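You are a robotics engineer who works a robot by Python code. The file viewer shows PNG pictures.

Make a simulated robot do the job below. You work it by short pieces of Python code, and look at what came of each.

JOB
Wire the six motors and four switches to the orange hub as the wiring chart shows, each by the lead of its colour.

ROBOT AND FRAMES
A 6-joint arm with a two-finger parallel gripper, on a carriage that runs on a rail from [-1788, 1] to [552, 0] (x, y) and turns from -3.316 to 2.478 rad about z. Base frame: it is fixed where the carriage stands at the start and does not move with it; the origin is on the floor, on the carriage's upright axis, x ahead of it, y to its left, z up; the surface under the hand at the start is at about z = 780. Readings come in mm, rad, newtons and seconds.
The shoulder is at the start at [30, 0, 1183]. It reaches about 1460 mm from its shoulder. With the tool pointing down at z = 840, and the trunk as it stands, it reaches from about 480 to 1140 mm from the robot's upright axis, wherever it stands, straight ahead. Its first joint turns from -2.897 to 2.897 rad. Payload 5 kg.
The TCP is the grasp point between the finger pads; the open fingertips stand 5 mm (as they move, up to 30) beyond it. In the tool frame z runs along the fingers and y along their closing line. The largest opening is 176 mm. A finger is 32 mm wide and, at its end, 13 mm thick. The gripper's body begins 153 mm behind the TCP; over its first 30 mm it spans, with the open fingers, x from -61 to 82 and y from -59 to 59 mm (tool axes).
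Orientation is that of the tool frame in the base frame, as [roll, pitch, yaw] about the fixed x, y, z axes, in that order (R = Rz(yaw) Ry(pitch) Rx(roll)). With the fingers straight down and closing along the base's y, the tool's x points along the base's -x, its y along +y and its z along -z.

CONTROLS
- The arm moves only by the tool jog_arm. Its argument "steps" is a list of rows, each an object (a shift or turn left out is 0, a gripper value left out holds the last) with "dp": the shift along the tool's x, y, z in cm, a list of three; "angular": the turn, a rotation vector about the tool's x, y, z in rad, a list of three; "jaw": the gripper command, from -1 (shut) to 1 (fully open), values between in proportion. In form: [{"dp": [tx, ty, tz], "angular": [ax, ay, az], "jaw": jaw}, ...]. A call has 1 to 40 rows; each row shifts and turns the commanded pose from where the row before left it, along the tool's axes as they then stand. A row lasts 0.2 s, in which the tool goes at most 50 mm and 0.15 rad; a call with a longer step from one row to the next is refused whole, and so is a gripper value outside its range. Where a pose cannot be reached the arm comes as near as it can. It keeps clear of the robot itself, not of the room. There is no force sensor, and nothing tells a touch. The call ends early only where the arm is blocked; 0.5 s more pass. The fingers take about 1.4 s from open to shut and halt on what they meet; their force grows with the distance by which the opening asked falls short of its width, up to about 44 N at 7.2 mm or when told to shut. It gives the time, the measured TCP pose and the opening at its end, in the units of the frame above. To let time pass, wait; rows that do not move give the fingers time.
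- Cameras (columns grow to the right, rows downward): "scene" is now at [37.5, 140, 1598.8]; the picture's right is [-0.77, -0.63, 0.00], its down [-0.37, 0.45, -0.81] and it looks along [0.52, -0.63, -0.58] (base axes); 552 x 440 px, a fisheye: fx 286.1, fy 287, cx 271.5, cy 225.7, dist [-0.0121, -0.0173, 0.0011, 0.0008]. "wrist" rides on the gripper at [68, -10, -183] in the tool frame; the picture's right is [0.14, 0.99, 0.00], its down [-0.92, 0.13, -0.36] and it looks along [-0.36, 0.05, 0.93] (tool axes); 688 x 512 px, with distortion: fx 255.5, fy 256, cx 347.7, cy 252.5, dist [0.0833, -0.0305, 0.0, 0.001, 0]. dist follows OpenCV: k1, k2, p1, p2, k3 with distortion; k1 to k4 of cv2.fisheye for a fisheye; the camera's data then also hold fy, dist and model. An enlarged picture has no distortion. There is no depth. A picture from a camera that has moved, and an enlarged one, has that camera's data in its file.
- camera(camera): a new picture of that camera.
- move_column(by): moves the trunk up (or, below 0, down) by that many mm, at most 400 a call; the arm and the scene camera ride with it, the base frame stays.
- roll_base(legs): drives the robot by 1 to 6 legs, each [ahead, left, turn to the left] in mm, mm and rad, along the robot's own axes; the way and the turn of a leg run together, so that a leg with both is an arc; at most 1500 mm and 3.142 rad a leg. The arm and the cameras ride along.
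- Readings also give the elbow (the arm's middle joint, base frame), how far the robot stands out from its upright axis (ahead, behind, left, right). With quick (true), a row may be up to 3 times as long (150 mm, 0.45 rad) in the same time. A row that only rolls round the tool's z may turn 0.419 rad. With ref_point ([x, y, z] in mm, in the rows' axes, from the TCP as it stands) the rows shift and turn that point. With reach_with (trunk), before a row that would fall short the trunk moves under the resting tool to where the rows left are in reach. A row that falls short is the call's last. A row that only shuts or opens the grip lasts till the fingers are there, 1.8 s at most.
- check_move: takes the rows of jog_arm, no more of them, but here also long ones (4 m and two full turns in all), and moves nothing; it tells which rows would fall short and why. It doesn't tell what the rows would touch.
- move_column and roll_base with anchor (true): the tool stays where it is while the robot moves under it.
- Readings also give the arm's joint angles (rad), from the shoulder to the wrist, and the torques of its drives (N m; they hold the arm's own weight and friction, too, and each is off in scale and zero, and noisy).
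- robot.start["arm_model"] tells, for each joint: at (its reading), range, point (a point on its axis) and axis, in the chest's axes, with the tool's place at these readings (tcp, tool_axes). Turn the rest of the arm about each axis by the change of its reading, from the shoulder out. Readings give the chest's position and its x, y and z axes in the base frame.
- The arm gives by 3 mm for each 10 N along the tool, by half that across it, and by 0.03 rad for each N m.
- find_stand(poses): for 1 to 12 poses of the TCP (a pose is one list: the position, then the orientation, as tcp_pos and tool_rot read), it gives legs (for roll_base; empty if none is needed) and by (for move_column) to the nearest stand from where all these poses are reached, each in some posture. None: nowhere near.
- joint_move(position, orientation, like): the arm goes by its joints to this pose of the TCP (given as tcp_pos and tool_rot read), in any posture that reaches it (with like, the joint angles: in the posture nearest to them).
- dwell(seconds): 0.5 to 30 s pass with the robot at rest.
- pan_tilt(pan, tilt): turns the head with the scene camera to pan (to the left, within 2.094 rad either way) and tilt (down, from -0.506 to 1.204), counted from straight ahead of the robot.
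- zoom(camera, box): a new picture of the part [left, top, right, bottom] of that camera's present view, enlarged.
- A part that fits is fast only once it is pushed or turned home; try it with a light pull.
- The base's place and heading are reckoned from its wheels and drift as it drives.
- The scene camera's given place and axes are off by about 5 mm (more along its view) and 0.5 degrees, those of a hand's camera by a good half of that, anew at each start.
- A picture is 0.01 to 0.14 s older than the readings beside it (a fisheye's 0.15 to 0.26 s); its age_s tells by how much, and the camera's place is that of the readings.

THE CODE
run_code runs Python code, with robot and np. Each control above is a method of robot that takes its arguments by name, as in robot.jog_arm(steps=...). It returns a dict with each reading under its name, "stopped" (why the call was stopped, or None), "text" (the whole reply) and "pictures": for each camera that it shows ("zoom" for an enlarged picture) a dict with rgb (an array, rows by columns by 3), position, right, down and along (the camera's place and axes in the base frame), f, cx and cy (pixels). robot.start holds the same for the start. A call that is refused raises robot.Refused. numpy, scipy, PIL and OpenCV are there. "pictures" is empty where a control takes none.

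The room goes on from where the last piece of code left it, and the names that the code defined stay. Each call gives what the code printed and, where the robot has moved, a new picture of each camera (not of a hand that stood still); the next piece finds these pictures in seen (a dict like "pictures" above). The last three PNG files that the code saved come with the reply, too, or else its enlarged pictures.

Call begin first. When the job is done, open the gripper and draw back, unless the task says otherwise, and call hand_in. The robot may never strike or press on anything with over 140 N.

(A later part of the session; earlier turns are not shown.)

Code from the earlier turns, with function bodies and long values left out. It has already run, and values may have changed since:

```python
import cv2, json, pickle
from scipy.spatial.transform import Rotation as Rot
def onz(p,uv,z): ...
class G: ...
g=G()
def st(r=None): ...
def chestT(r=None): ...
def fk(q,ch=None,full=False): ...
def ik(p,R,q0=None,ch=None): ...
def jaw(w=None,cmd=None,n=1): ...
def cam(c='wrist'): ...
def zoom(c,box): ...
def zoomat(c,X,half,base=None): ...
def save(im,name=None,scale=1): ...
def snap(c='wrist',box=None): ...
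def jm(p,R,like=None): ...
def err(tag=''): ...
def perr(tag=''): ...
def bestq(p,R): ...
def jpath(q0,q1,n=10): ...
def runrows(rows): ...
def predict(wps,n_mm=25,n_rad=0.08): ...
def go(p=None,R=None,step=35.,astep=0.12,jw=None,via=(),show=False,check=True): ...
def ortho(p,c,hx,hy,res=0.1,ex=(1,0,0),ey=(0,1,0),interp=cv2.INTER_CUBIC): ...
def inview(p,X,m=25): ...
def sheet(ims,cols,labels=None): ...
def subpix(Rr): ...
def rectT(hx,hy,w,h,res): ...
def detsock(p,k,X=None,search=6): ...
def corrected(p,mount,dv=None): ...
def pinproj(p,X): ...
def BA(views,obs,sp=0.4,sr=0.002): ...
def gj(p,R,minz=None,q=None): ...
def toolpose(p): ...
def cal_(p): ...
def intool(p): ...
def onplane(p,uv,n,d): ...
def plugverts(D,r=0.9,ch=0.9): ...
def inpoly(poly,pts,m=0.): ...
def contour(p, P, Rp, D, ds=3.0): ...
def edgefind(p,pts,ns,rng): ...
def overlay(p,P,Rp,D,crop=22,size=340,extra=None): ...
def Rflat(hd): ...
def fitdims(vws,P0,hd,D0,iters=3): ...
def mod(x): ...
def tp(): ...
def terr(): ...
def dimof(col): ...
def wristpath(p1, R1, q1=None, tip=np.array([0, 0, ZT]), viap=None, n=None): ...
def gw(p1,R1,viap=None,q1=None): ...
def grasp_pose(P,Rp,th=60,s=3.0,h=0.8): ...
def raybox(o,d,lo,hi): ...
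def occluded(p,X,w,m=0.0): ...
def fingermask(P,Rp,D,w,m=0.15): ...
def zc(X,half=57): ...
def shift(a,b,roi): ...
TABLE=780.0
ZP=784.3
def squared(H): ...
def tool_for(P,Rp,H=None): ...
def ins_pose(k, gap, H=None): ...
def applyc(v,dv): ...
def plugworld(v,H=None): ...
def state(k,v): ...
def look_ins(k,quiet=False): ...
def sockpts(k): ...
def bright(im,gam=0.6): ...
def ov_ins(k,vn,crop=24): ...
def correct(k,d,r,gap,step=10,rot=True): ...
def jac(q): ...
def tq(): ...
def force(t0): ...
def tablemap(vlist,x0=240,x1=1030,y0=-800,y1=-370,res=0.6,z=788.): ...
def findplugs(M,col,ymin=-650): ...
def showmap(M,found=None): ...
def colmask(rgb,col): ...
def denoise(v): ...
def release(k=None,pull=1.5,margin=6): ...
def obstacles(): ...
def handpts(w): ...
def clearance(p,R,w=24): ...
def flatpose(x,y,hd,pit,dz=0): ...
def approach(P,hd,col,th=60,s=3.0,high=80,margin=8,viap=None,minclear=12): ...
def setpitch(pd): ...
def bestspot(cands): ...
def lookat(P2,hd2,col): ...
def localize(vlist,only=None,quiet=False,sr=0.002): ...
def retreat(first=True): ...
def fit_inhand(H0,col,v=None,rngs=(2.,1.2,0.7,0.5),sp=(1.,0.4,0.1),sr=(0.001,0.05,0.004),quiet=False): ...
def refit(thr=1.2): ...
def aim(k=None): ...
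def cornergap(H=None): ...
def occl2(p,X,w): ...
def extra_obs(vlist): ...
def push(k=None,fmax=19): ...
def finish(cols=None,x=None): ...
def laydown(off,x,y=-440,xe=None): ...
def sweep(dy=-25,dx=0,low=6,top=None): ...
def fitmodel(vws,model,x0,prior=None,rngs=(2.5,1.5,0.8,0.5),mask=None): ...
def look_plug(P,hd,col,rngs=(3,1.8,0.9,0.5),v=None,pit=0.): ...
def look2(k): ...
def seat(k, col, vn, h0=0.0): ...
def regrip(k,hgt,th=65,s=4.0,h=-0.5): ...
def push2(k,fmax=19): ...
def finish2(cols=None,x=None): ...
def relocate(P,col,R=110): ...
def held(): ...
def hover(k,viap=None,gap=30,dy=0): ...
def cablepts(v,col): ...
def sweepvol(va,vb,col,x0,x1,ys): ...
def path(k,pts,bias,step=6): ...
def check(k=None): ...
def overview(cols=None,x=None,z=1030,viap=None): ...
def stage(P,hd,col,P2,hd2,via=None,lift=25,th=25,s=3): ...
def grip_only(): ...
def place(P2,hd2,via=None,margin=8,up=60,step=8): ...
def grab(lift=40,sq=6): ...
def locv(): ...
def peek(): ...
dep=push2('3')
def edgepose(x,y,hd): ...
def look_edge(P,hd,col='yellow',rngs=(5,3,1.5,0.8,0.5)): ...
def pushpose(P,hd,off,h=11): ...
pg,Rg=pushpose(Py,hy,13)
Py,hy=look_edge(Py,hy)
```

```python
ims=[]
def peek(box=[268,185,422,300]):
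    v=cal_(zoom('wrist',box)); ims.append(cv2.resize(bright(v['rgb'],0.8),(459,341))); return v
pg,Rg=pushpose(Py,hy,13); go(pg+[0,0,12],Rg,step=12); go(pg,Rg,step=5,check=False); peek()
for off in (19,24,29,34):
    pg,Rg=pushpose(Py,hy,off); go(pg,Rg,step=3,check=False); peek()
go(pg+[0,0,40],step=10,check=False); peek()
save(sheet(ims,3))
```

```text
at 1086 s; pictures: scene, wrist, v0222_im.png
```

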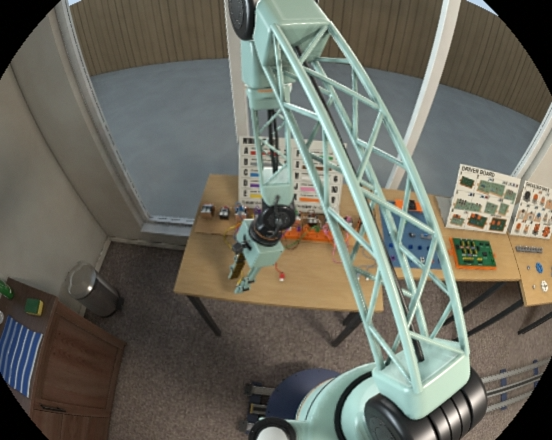

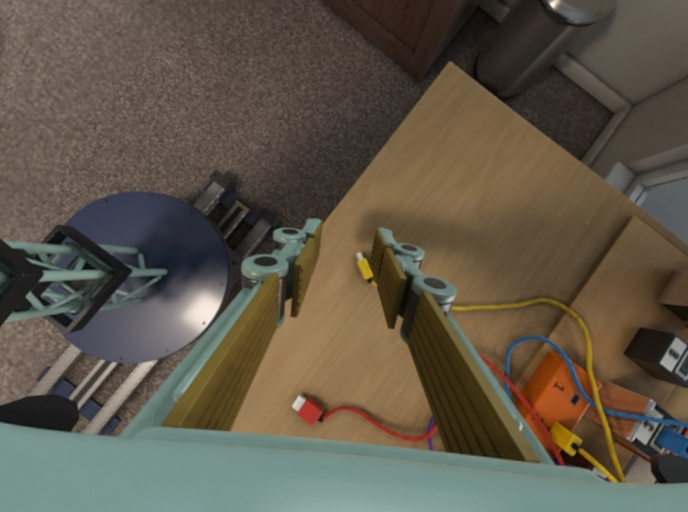

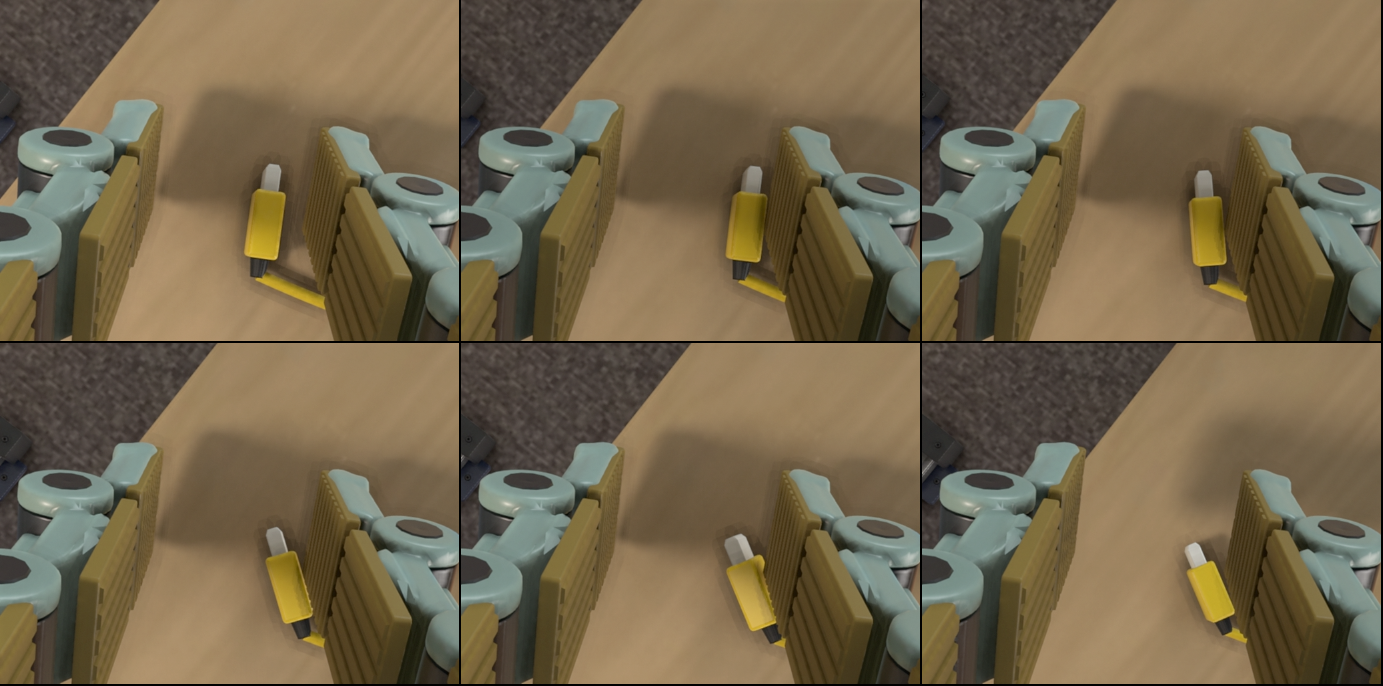

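```python
g.ov=[]; v=zc(np.array([785,-445,788.]))
M=tablemap([v],730,850,-510,-400,res=0.5,z=792); L=findplugs(M,'yellow',ymin=-640); print([(f[0],f[1]) for f in L])
Py,hy=look_edge(L[0][0],L[0][1]); 
def pushpose(P,hd,off,h=11.5):
    pg,Rg=grasp_pose(np.r_[P[:2],ZP],Rflat(hd),3,-4,h); return pg+Rflat(hd)[:,1]*off,Rg
pg,Rg=pushpose(Py,hy,13); gw(pg+[0,0,30],Rg); Py,hy=look_edge(Py,hy); save(sheet(g.ov,2))
```

```text
Traceback (most recent call last):
  File "code116", line 3, in <module>
    M=tablemap([v],730,850,-510,-400,res=0.5,z=792); L=findplugs(M,'yellow',ymin=-640); print([(f[0],f[1]) for f in L])
  File "code33", line 10, in tablemap
    occ=cv2.resize(occluded(v,sub,v['w'],2).reshape(XX[::4,::4].shape).astype(np.uint8),(nx,ny))>0
                                  ~^^^^^
KeyError: 'w'
at 1086 s; pictures: 2181_zoom.png
```

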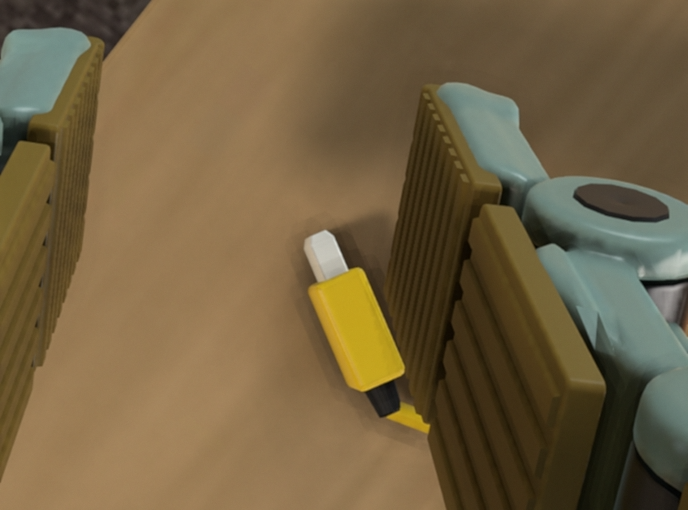

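```python
Xa=onz(v,[[335,275]],796)[0]; Xb=onz(v,[[380,380]],796)[0]; d_=Xa-Xb; h0=np.degrees(np.arctan2(d_[1],d_[0]))-90; print(Xa,Xb,h0)
Py,hy=look_edge(Xa,h0)
def pushpose(P,hd,off,h=11.5):
    pg,Rg=grasp_pose(np.r_[P[:2],ZP],Rflat(hd),3,-4,h); return pg+Rflat(hd)[:,1]*off,Rg
pg,Rg=pushpose(Py,hy,13); gw(pg+[0,0,30],Rg); Py,hy=look_edge(Py,hy); save(sheet(g.ov,2))
```

```text
[ 780.55 -445.61  796.  ] [ 771.04 -462.57  796.  ] -29.26770994317826
edge plug [ 780.9 -446.1  -28.8] 0.7746478873239436 142
edge plug [ 781.9 -447.9  -28.8] 0.7181208053691275 149
at 1095 s; pictures: scene, wrist, v0223_im.png
```

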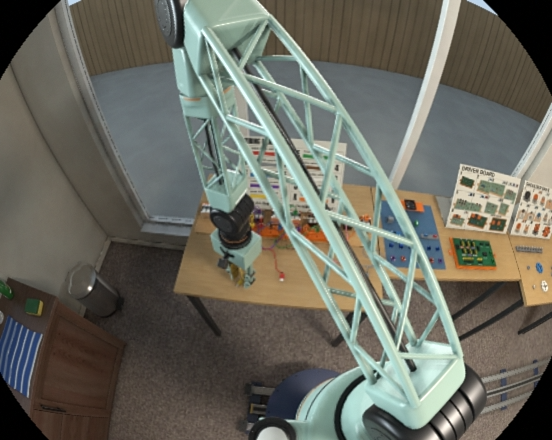

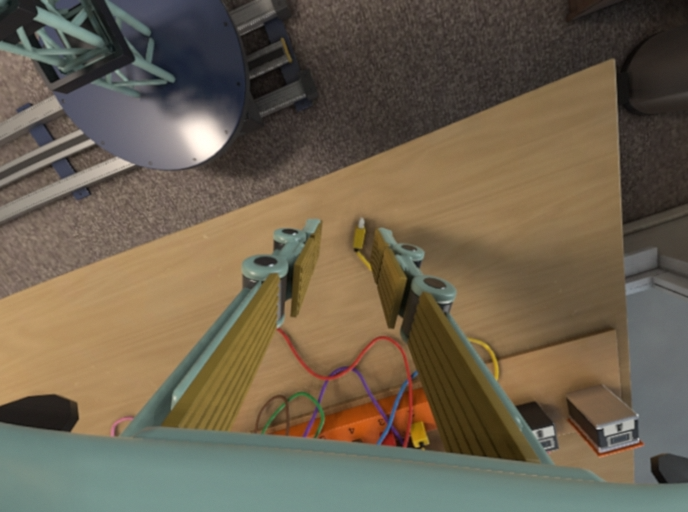

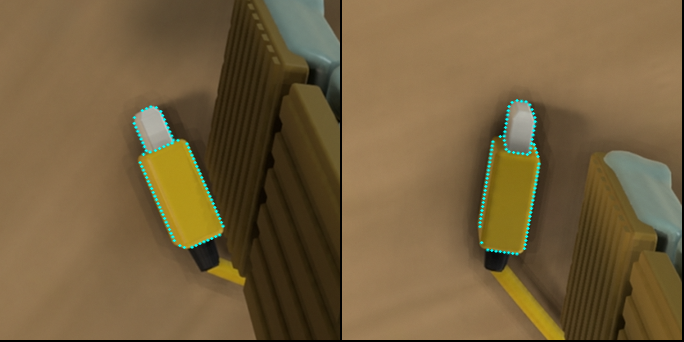

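```python
ims=[]
pg,Rg=pushpose(Py,hy,13,10); go(pg+[0,0,10],Rg,step=12); go(pg,Rg,step=5,check=False)
for off,h in ((18.5,10),(22,12),(25,13),(28,13.2),(32,12.5),(36,11),(39,10)):
    pg,Rg=pushpose(Py,hy,off,h); go(pg,Rg,step=3,check=False); peek()
go(pg+[0,0,30],step=10,check=False); peek()
save(sheet(ims,4))
```

```text
at 1102 s; pictures: scene, wrist, v0224_im.png
```

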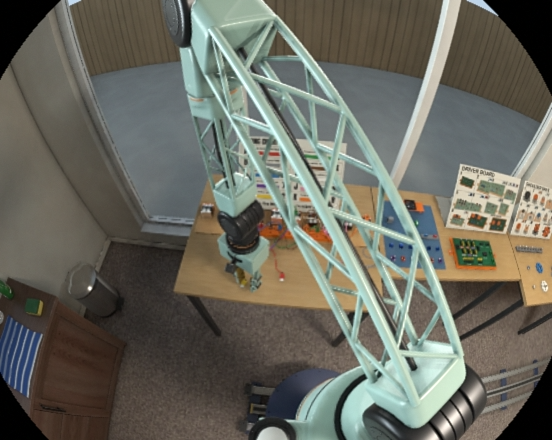

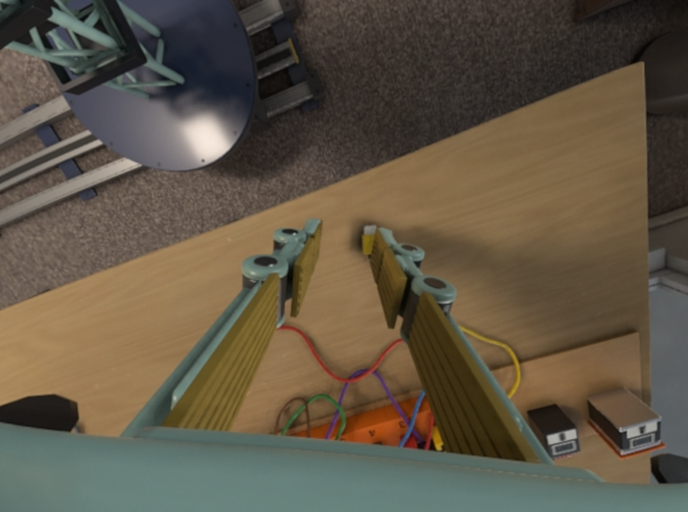

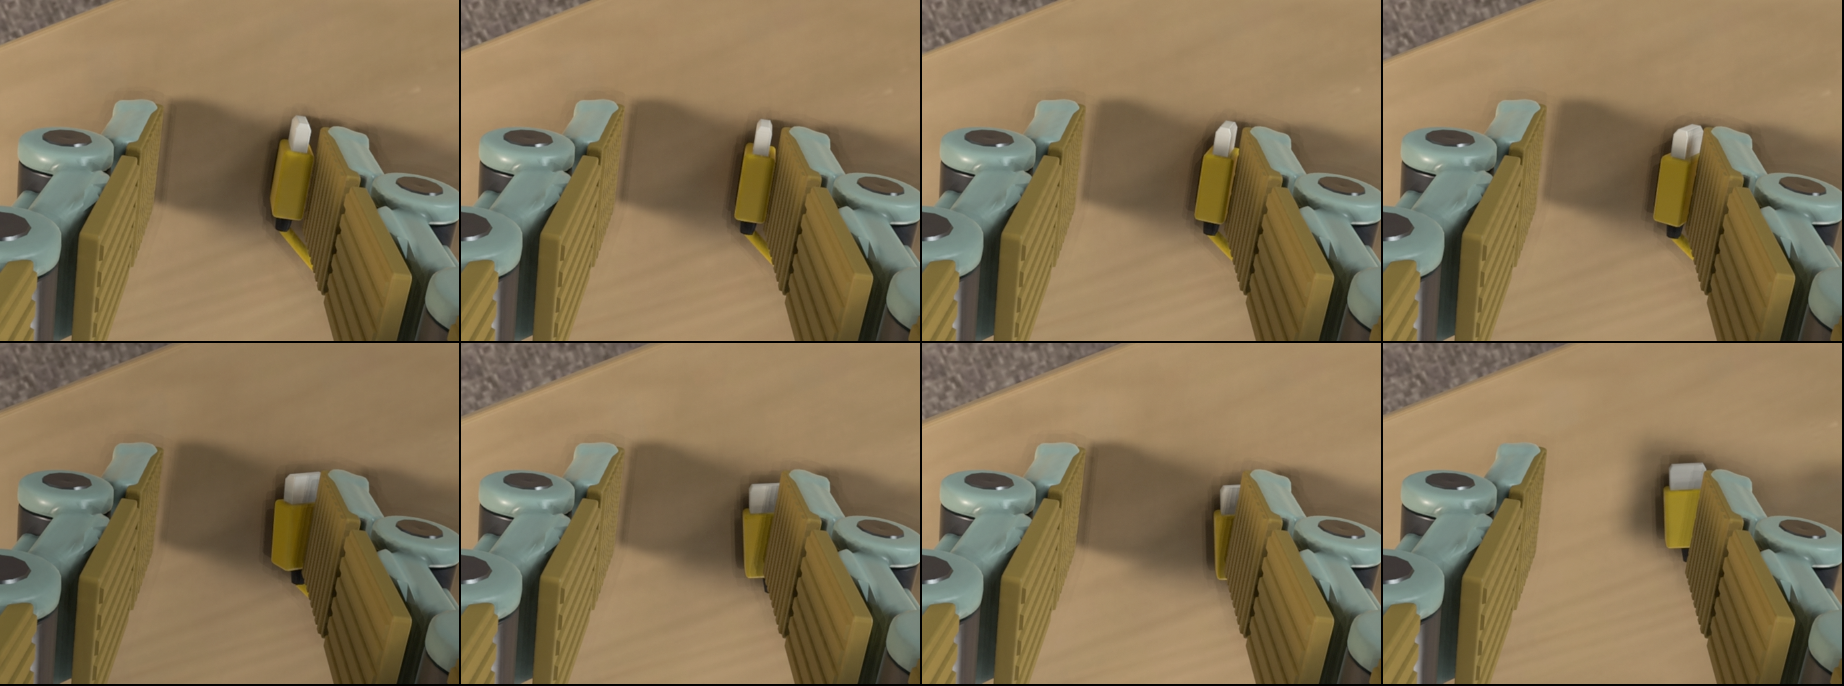

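```python
go(g.cmd[0]+[15,-8,30],step=15); jaw(70); g.ov=[]
P,hd,info=relocate(np.array([770,-443.]),'yellow'); print(P,hd); save(sheet(g.ov,1))
```

```text
plug [ 767.52 -447.11  -17.85    0.  ] inl 0.99 n 168
clearance 60 (71, 11, 'plug2') 55 (98, 29, 'plug2')
[ 767.52 -447.11  784.3 ] -17.854902391648398
at 1104 s; pictures: scene, wrist, v0225_im.png
```

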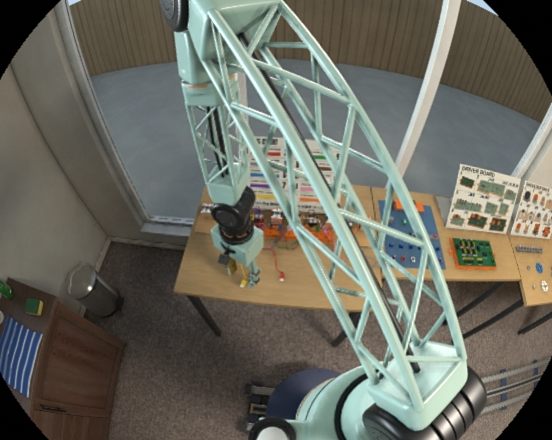

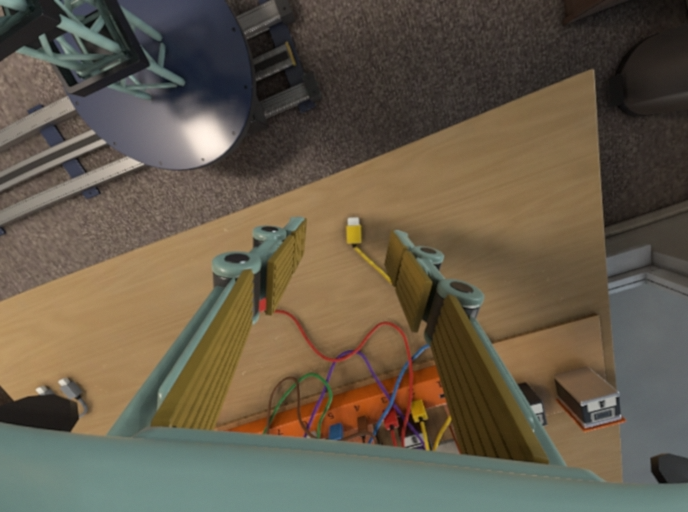

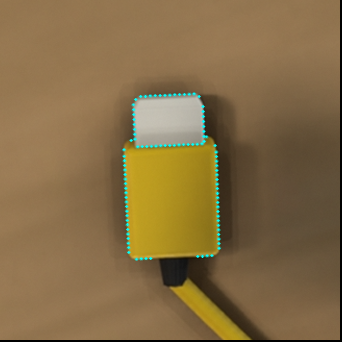

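```python
bestspot([([790,-420],10),([800,-425],15),([810,-430],20),([780,-425],20),([830,-430],10)])
def stage(P,hd,col,P2,hd2,via=None,lift=18,th=25,s=3):
    approach(np.r_[P[:2],ZP],hd,col,th=th,s=s,high=45); grab(lift=lift,sq=5); place(P2,hd2,via=via,up=60); jaw(60)
    try: P,hd,info=relocate(P2,col)
    finally: save(sheet(g.ov,6))
    if info['inl']<0.7: raise RuntimeError('check staged plug')
    return P,hd
P,hd=stage(P,hd,'yellow',np.array([795,-423.]),12,th=15,s=0); print(P,hd)
```

```text
[790, -420] 10 (88, 26, 'plug2')
[800, -425] 15 (89, 33, 'hub')
[810, -430] 20 (106, 31, 'hub')
[780, -425] 20 (98, 33, 'hub')
[830, -430] 10 (80, 32, 'hub')
clearance (296, 156, 'plug2')
plug [ 766.87 -446.1   -17.93    0.  ] inl 1.00 n 165
plug [ 765.98 -446.87  -18.04    0.  ] inl 1.00 n 165
plug [ 766.86 -447.46  -17.98    0.  ] inl 1.00 n 165
plug [ 767.32 -448.37  -18.02    0.  ] inl 1.00 n 165
in tool [ 4.68 -0.2  30.85] want [ 4.26  0.01 30.95] dtq [-0.35  0.71  0.22  0.07  0.12  0.11] z meas-cmd -0.39273143190996507
width 16.0
inhand d [-0.15 -0.1   0.02  0.01 -0.15 -0.15] inl 1.00 n 89
inhand d [-0.01 -0.    0.03  0.01 -0.2  -0.11] inl 0.98 n 89
inhand d [ 0.11  0.04  0.01 -0.01  4.34  0.01] inl 0.90 n 90
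inhand d [-0.02 -0.01  0.02 -0.01 -0.85 -0.02] inl 0.96 n 90
H [ 4.54 -0.02 31.46] pitch 16.9 corner gap -10.3
plug [ 797.19 -426.47    8.68    0.  ] inl 1.00 n 164
clearance 60 (82, 23, 'plug2') 55 (110, 42, 'plug2')
[ 797.19 -426.47  784.3 ] 8.677928303493923
at 1124 s; pictures: scene, wrist
```

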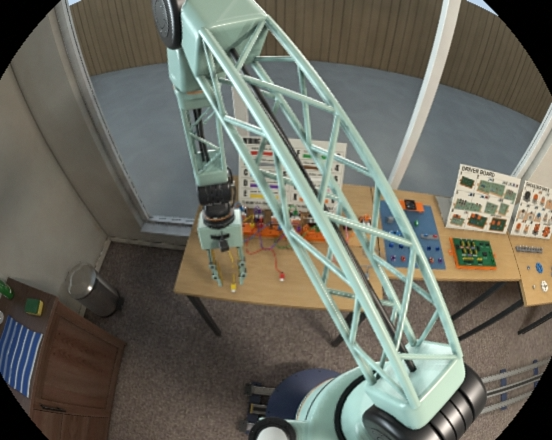

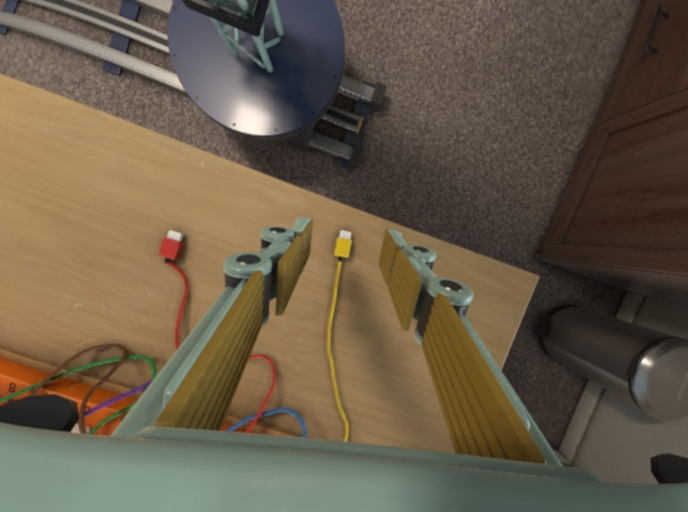

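```python
approach(P,hd,'yellow',th=60,s=4,high=70); grab(); save(sheet(g.ov,4))
```

```text
clearance (83, 23, 'plug2')
plug [ 796.72 -426.46    8.71   -0.  ] inl 1.00 n 159
plug [ 796.   -426.23    8.73   -0.  ] inl 1.00 n 155
plug [ 796.07 -426.44    8.71   -0.  ] inl 1.00 n 156
plug [ 795.11 -426.43    8.74   -0.01] inl 1.00 n 155
in tool [-5.37  0.11 41.23] want [-4.84 -0.02 41.33] dtq [-0.73 -0.31 -1.3   0.06  0.01  0.09] z meas-cmd 0.34359353944898885
width 15.9
inhand d [-0.02  0.06 -0.02  0.02 -0.43 -0.19] inl 1.00 n 76
inhand d [-0.04 -0.01 -0.02  0.01  0.03 -0.16] inl 1.00 n 76
inhand d [ 0.28 -0.01 -0.01  0.    0.95 -0.04] inl 0.94 n 17
Traceback (most recent call last):
  File "code121", line 2, in <module>
    approach(P,hd,'yellow',th=60,s=4,high=70); grab(); save(sheet(g.ov,4))
                                               ~~~~^^
  File "code103", line 12, in grab
    if abs(g.r['width']-D['W'])>1.0 or i2['n']<35: g.ov.append(o2); save(sheet(g.ov,5)); save(v); raise RuntimeError('lost it, width %s'%g.r['width'])
                                                                                                  ^^^^^^^^^^^^^^^^^^^^^^^^^^^^^^^^^^^^^^^^^^^^^^^^^^^^
RuntimeError: lost it, width 10.5
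at 1135 s; pictures: scene, wrist, v0227_im.png, v0228_im.png
```

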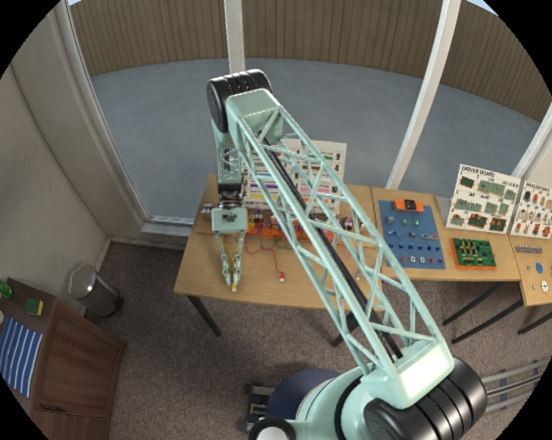

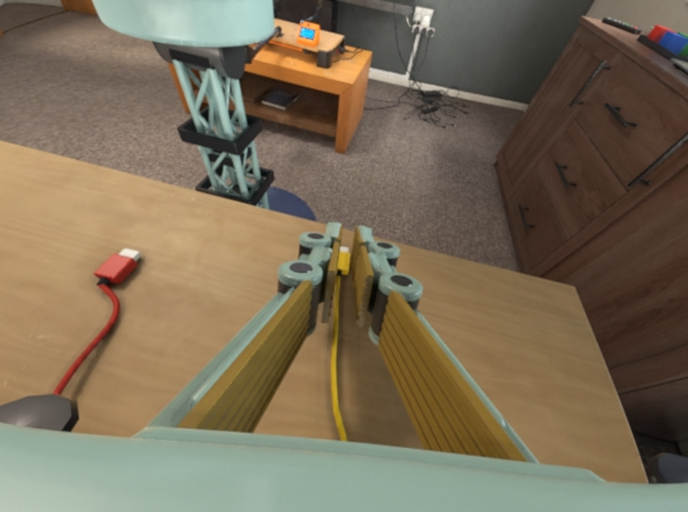

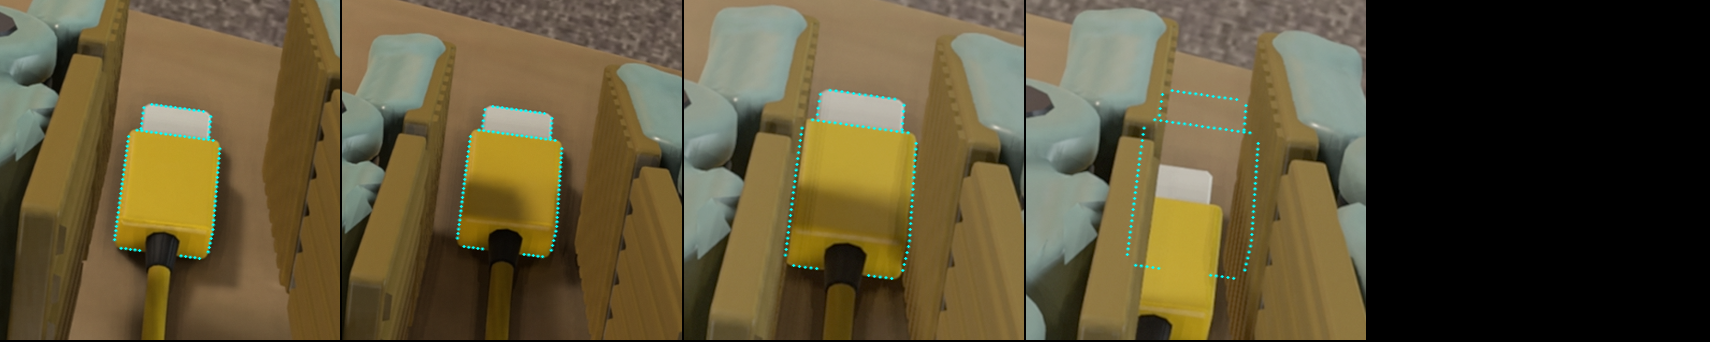

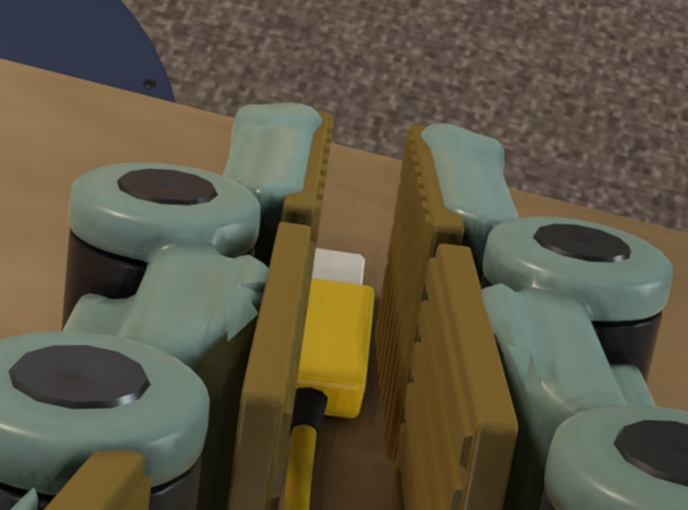

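```python
def regrab(P,hd,col,th=60,s=4,sq=10,h=0.3,lift=40):
    go(g.cmd[0]+[0,0,8],step=8,check=False); jaw(dimof(col)['W']+14); g.ov=[]
    P,hd,info=lookat(P,hd,col)
    if info['inl']<0.8: save(sheet(g.ov,1)); raise RuntimeError('poor')
    jaw(dimof(col)['W']+8)
    g.pk=dict(P=P,hd=hd,col=col,th=th,s=s,pit=info['pit'],h=h); grab(lift=lift,sq=sq); save(sheet(g.ov,4))
regrab(P,hd,'yellow',s=4.5)
```

```text
plug [ 793.81 -428.25    7.93   -0.  ] inl 1.00 n 157
plug [ 794.01 -429.26    7.94   -0.  ] inl 1.00 n 156
plug [ 794.59 -428.19    7.9    -0.  ] inl 1.00 n 156
plug [ 793.01 -427.83    7.95    0.  ] inl 0.99 n 157
in tool [-4.97  0.32 40.2 ] want [-4.83 -0.03 40.75] dtq [ 0.16  0.11 -0.65  0.17 -0.11  0.  ] z meas-cmd 0.5435935394490343
width 16.1
inhand d [-0.32  0.12 -0.01  0.01 -0.21  0.11] inl 1.00 n 76
inhand d [ 0.01  0.02 -0.01  0.   -0.14  0.08] inl 1.00 n 76
inhand d [-0.01 -0.03 -0.01  0.01  0.22 -0.06] inl 1.00 n 76
inhand d [ 0.03 -0.1   0.02  0.01  0.63  0.06] inl 1.00 n 76
H [-5.06 -0.32 40.23] pitch 60.3 corner gap -0.9
at 1144 s; pictures: scene, wrist, v0229_im.png
```

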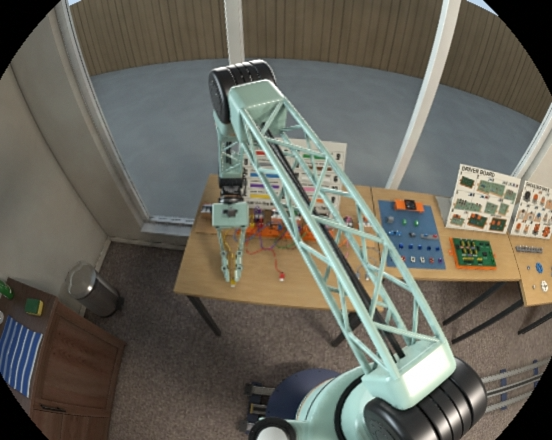

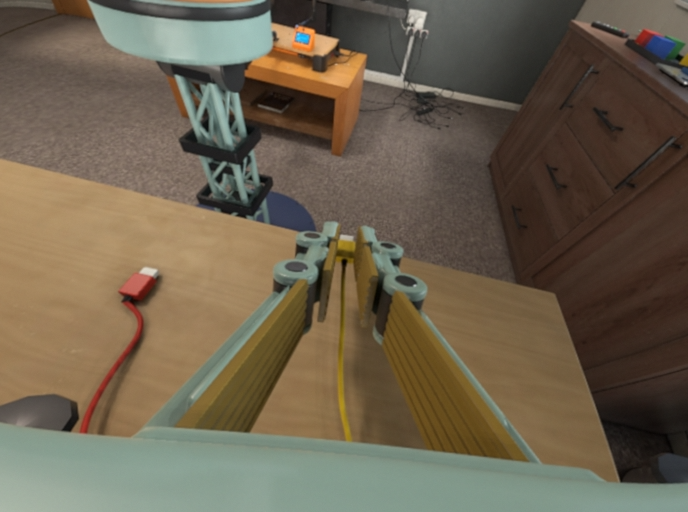

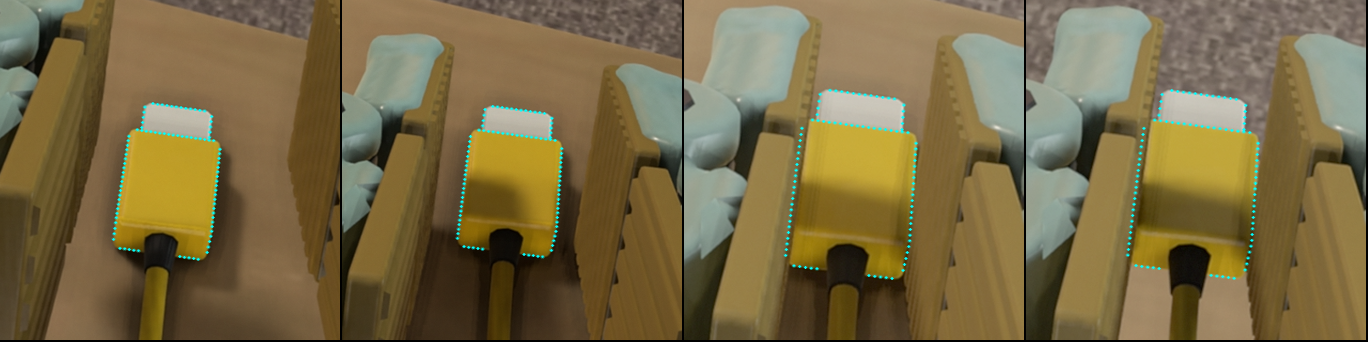

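```python
hover('E',viap=[[790,-450,920],[690,-600,960]],gap=50)
```

```text
inhand d [-0.02  0.1   0.02 -0.01 -0.86 -0.11] inl 1.00 n 76
loc ['E', 'LE', 'LF', 'IE'] [0.54 0.08 0.43] [ 0.2 -0.8 -0.2] chi2 4.7
E tip off [ 0.58  0.34 50.9 ] rot mrad [ 2.9 -4.5  0.7]
corner gap -0.9
at 1150 s; pictures: scene, wrist, v0230_im.png, v0231_im.png
```

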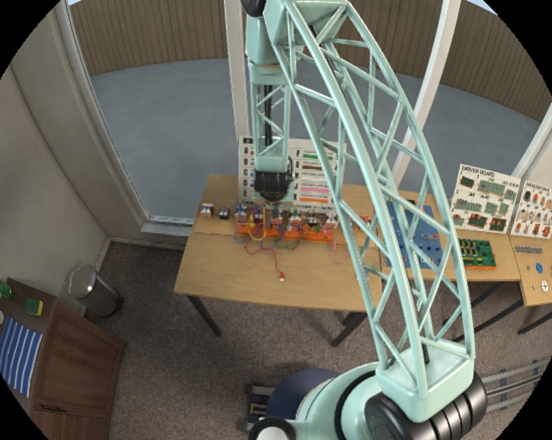

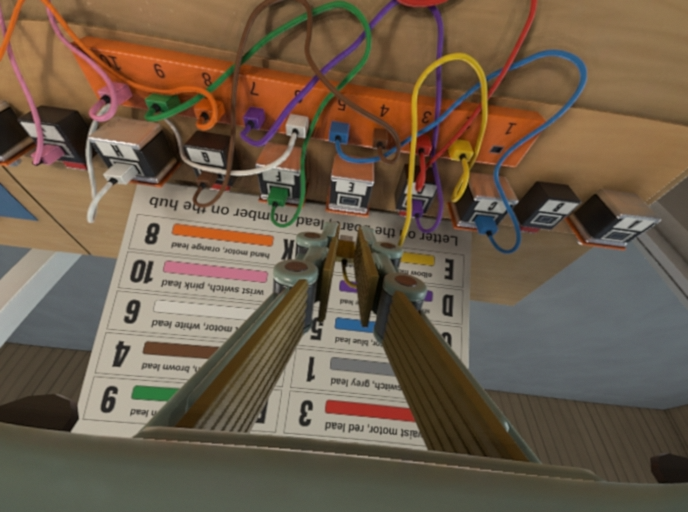

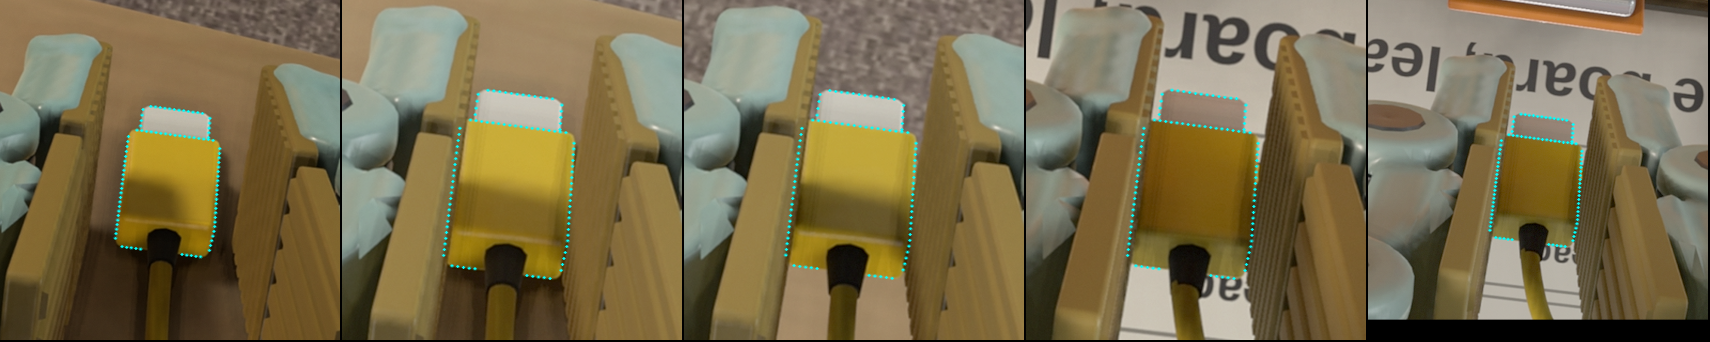

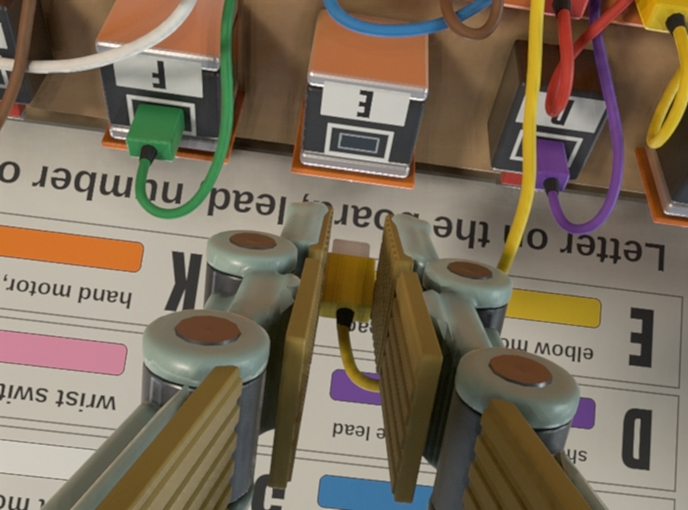

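```python
aim(); dep=push(); print(dep); save(sheet(g.ov,4)); save(bright(g.vn['rgb'],0.65))
```

```text
loc ['LE', 'LF', 'LE'] [-0.38 -0.84 -0.17] [-1.  -0.4 -1.1] chi2 3.5
E tip off [ 0.88 -0.13 11.17] rot mrad [-3.9 -2.3 -1.1]
loc ['LF'] [ 1.03 -0.35 -0.05] [-0.4 -1.4  1.5] chi2 3.5
E tip off [0.82 0.06 2.7 ] rot mrad [-4.5 -3.6 -1. ]
-2 [ 0.36  0.07 -1.41] eff -1.48 F [-0.2 -0.5  3.4] ['LE', 'LF', 'LE']
-5 [ 0.29  0.15 -3.1 ] eff -3.24 F [0.1 0.6 5.7] ['LE', 'LF', 'LE']
-8 [ 0.26  0.08 -4.11] eff -4.18 F [-0.7 -0.3  9.8] ['LE', 'LF', 'LE']
-11 [ 0.38  0.19 -8.1 ] eff -8.28 F [-1.5  0.5  6.8] ['LE', 'LF', 'LE']
-13.5 [ 0.36  0.12 -8.19] eff -8.30 F [-2.2  1.2 11.7] ['LE', 'LF', 'LE']
-15.5 [ 0.39  0.06 -8.28] eff -8.33 F [-4.4  2.2 19.4] ['LE', 'LF', 'LE']
-8.330668235823047
at 1157 s; pictures: scene, wrist, v0232_im.png, v0233_im.png
```

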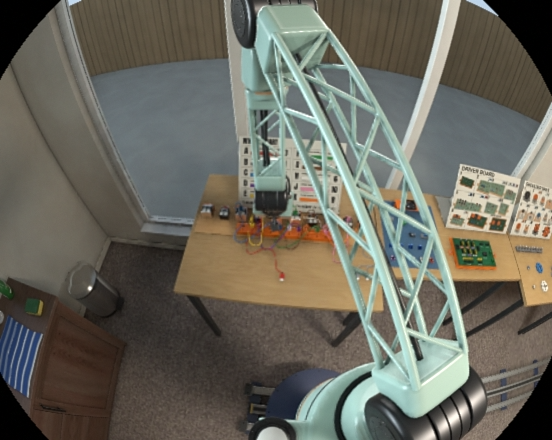

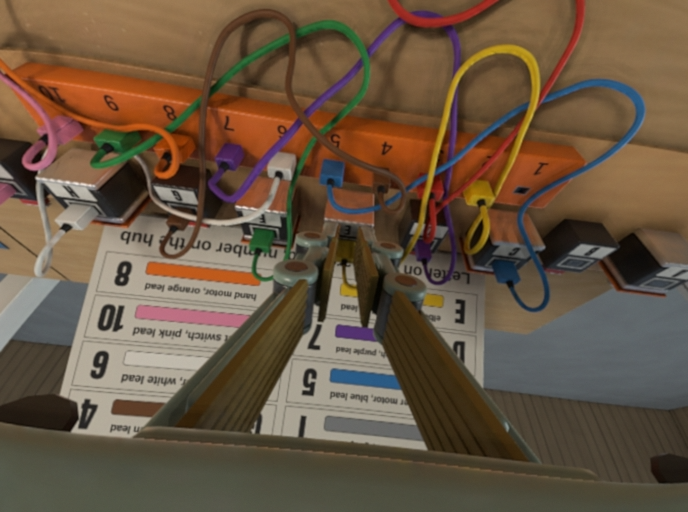

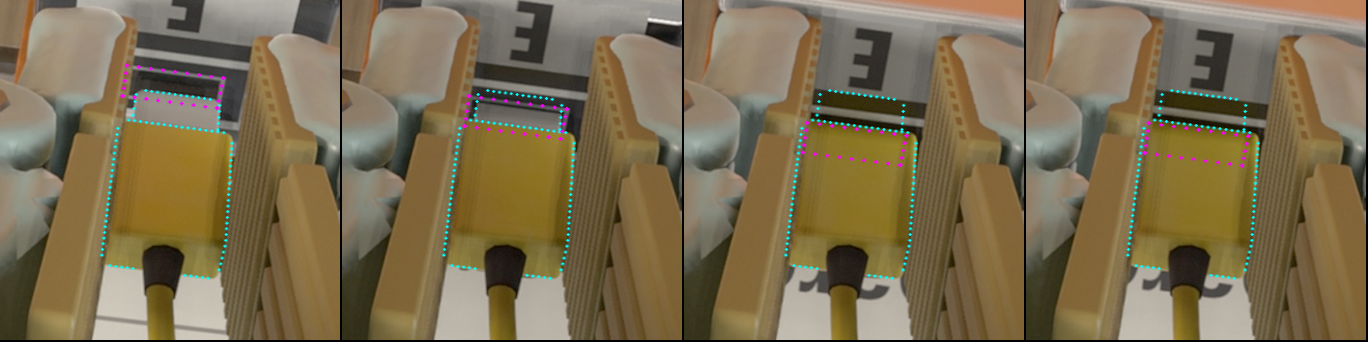

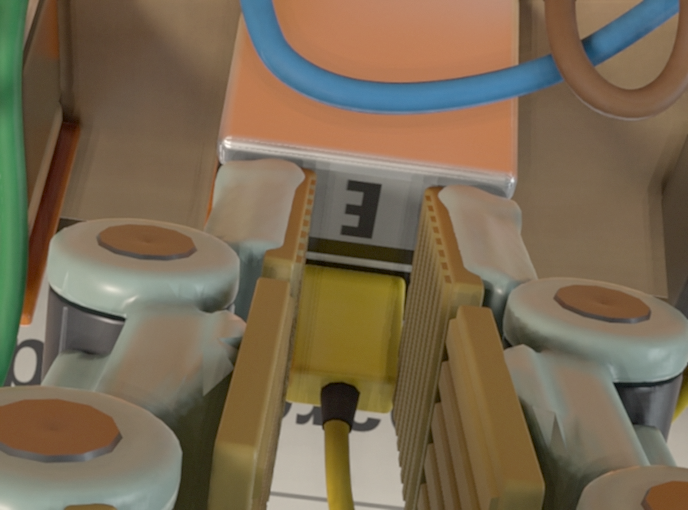

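```python
g.ov=[]; release('E'); retreat(); f=overview(['red','grey'],560)
```

```text
pull [ 0.28  0.22 -8.19] F [-0.3  0.2 -1.4]
red [([630.0, -488.0], 0, 55, 19.2, 15.0)]
grey [([316.0, -514.0], 0, 64, 21.0, 15.0), ([352.0, -514.0], 0, 66, 20.4, 14.4)]
at 1170 s; pictures: scene, wrist, v0234_im.png, v0235_im.png
```

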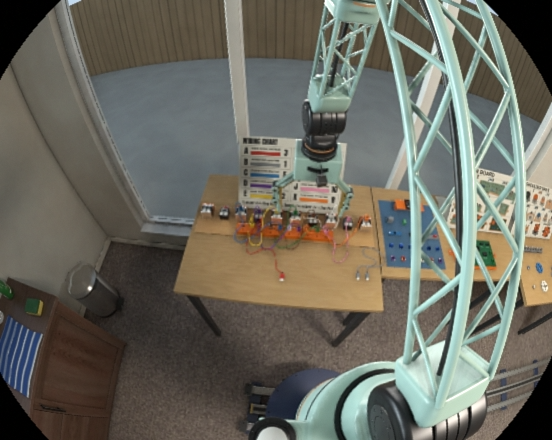

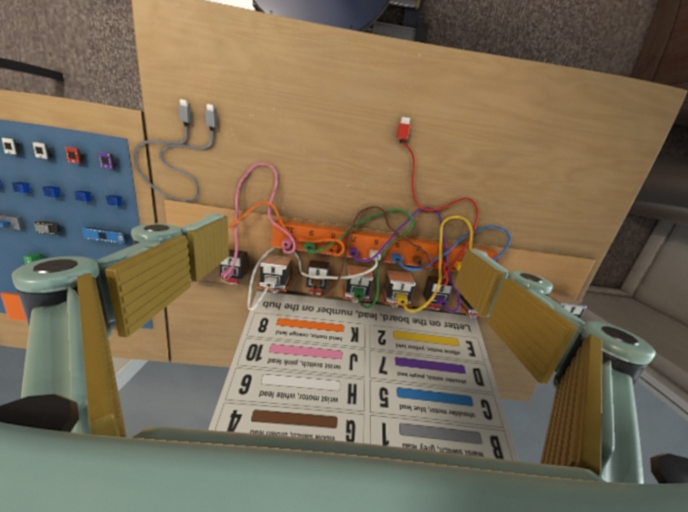

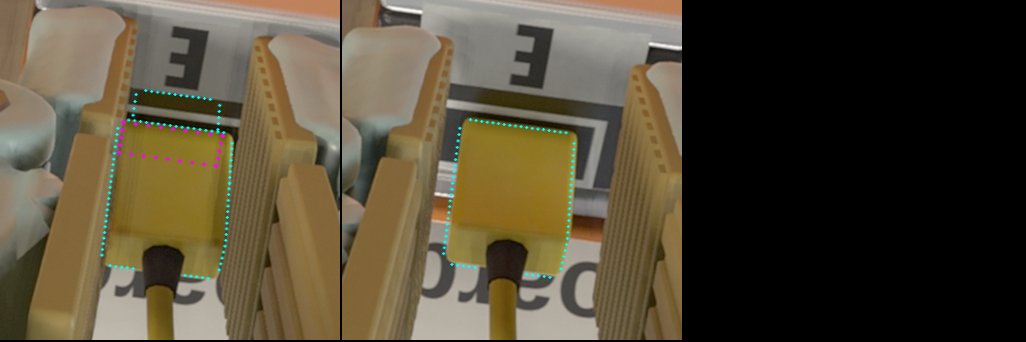

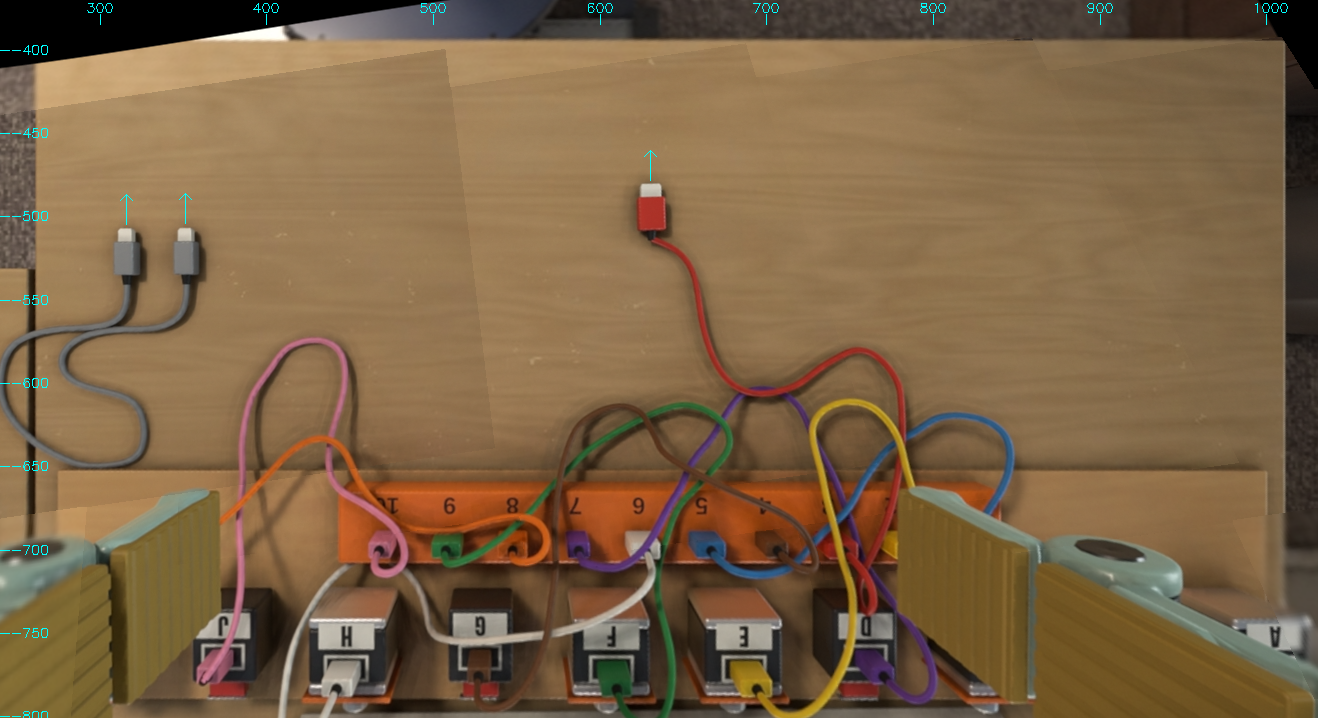

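```python
approach(np.array([352,-514,ZP]),0,'grey',th=22,s=2,high=70); g.pk['h']=0.4; grab(lift=50,sq=10); save(sheet(g.ov,4)); st()
```

```text
clearance (227, 117, 'plug10')
plug [ 349.08 -515.02    0.23    0.  ] inl 0.96 n 140
plug [ 349.72 -514.43    0.24    0.  ] inl 1.00 n 140
plug [ 350.18 -514.2     0.29    0.  ] inl 1.00 n 139
plug [ 349.28 -514.03    0.17    0.  ] inl 1.00 n 139
in tool [ 1.63 -0.11 32.82] want [ 2.13  0.03 32.47] dtq [ 1.52  1.34 -1.1   0.08 -0.06 -0.05] z meas-cmd -0.010192433461384098
width 11.9
inhand d [-0.05 -0.03 -0.01  0.02  3.26  0.01] inl 1.00 n 63
inhand d [ 0.13 -0.02  0.02 -0.02  0.81  0.02] inl 0.98 n 63
inhand d [-0.01  0.    0.02 -0.01  0.11 -0.02] inl 0.95 n 63
inhand d [-0.    0.03  0.03 -0.01 -1.03  0.07] inl 0.97 n 62
H [ 1.38  0.05 33.35] pitch 23.9 corner gap -11.7
t 1182.8 p [ 349.8 -528.7  864.2] z [-0.    0.38 -0.93] y [1.   0.01 0.  ] w 11.9 q [ 0.09  1.    0.    2.12 -0.08  0.4  -0.01] trunk [-300.0, 50.0]
at 1183 s; pictures: scene, wrist, v0236_im.png
```

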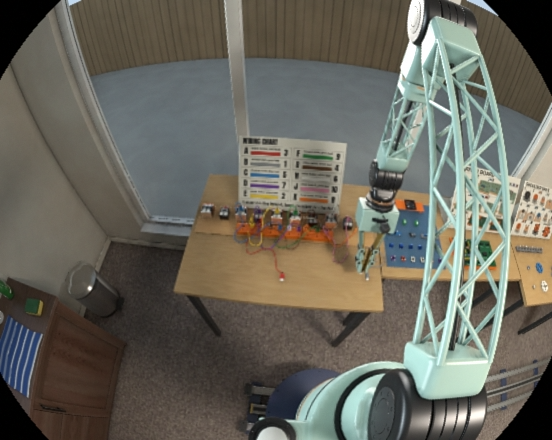

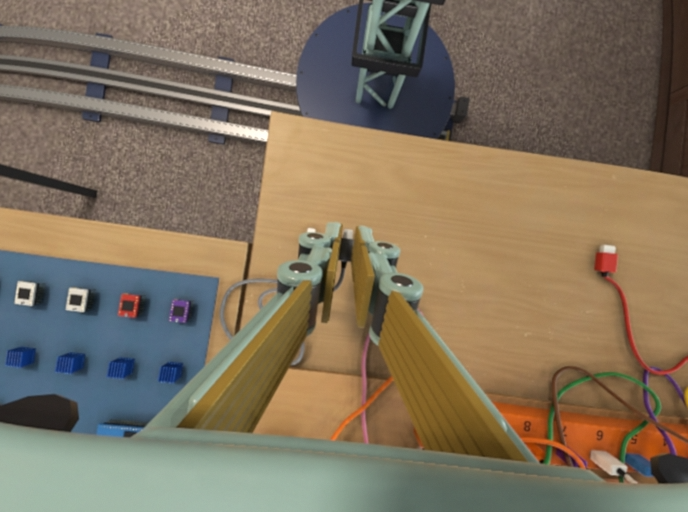

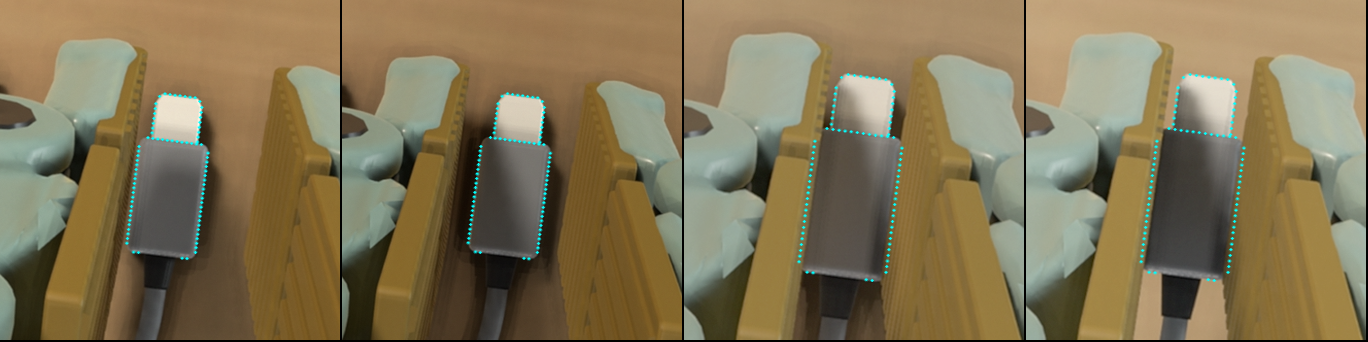

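```python
def depthfit():
    v=cal_(zoom('wrist',[288,205,402,290]))
    H2,v,o2,i2=fit_inhand(g.H,g.col,v=v,sp=(0.5,0.5,5.0),rngs=(1.2,0.8,0.5,0.4)); return H2,o2
H2,o=depthfit(); os_=[o]; print(H2[0],g.H0[0])
for i in range(3):
    go(g.cmd[0]+[3,0,30],step=10); H2,o=depthfit(); os_.append(o); print(H2[0],g.r['width'])
save(sheet(os_,4))
```

```text
inhand d [-0.02 -0.04  4.06  0.   -3.63  0.05] inl 0.94 n 64
[ 0.44  0.2  36.67] [ 1.63  0.   32.82]
inhand d [-0.01 -0.02  1.71 -0.   -0.76 -0.04] inl 0.95 n 60
[ 0.94  0.12 34.86] 11.9
inhand d [-0.04 -0.07  4.82  0.01 -3.67  0.01] inl 0.97 n 58
[ 0.24  0.23 37.4 ] 11.9
inhand d [-0.03 -0.07  4.73  0.01 -3.58  0.05] inl 0.92 n 59
[ 0.26  0.22 37.32] 11.9
at 1186 s; pictures: scene, wrist, v0237_im.png
```

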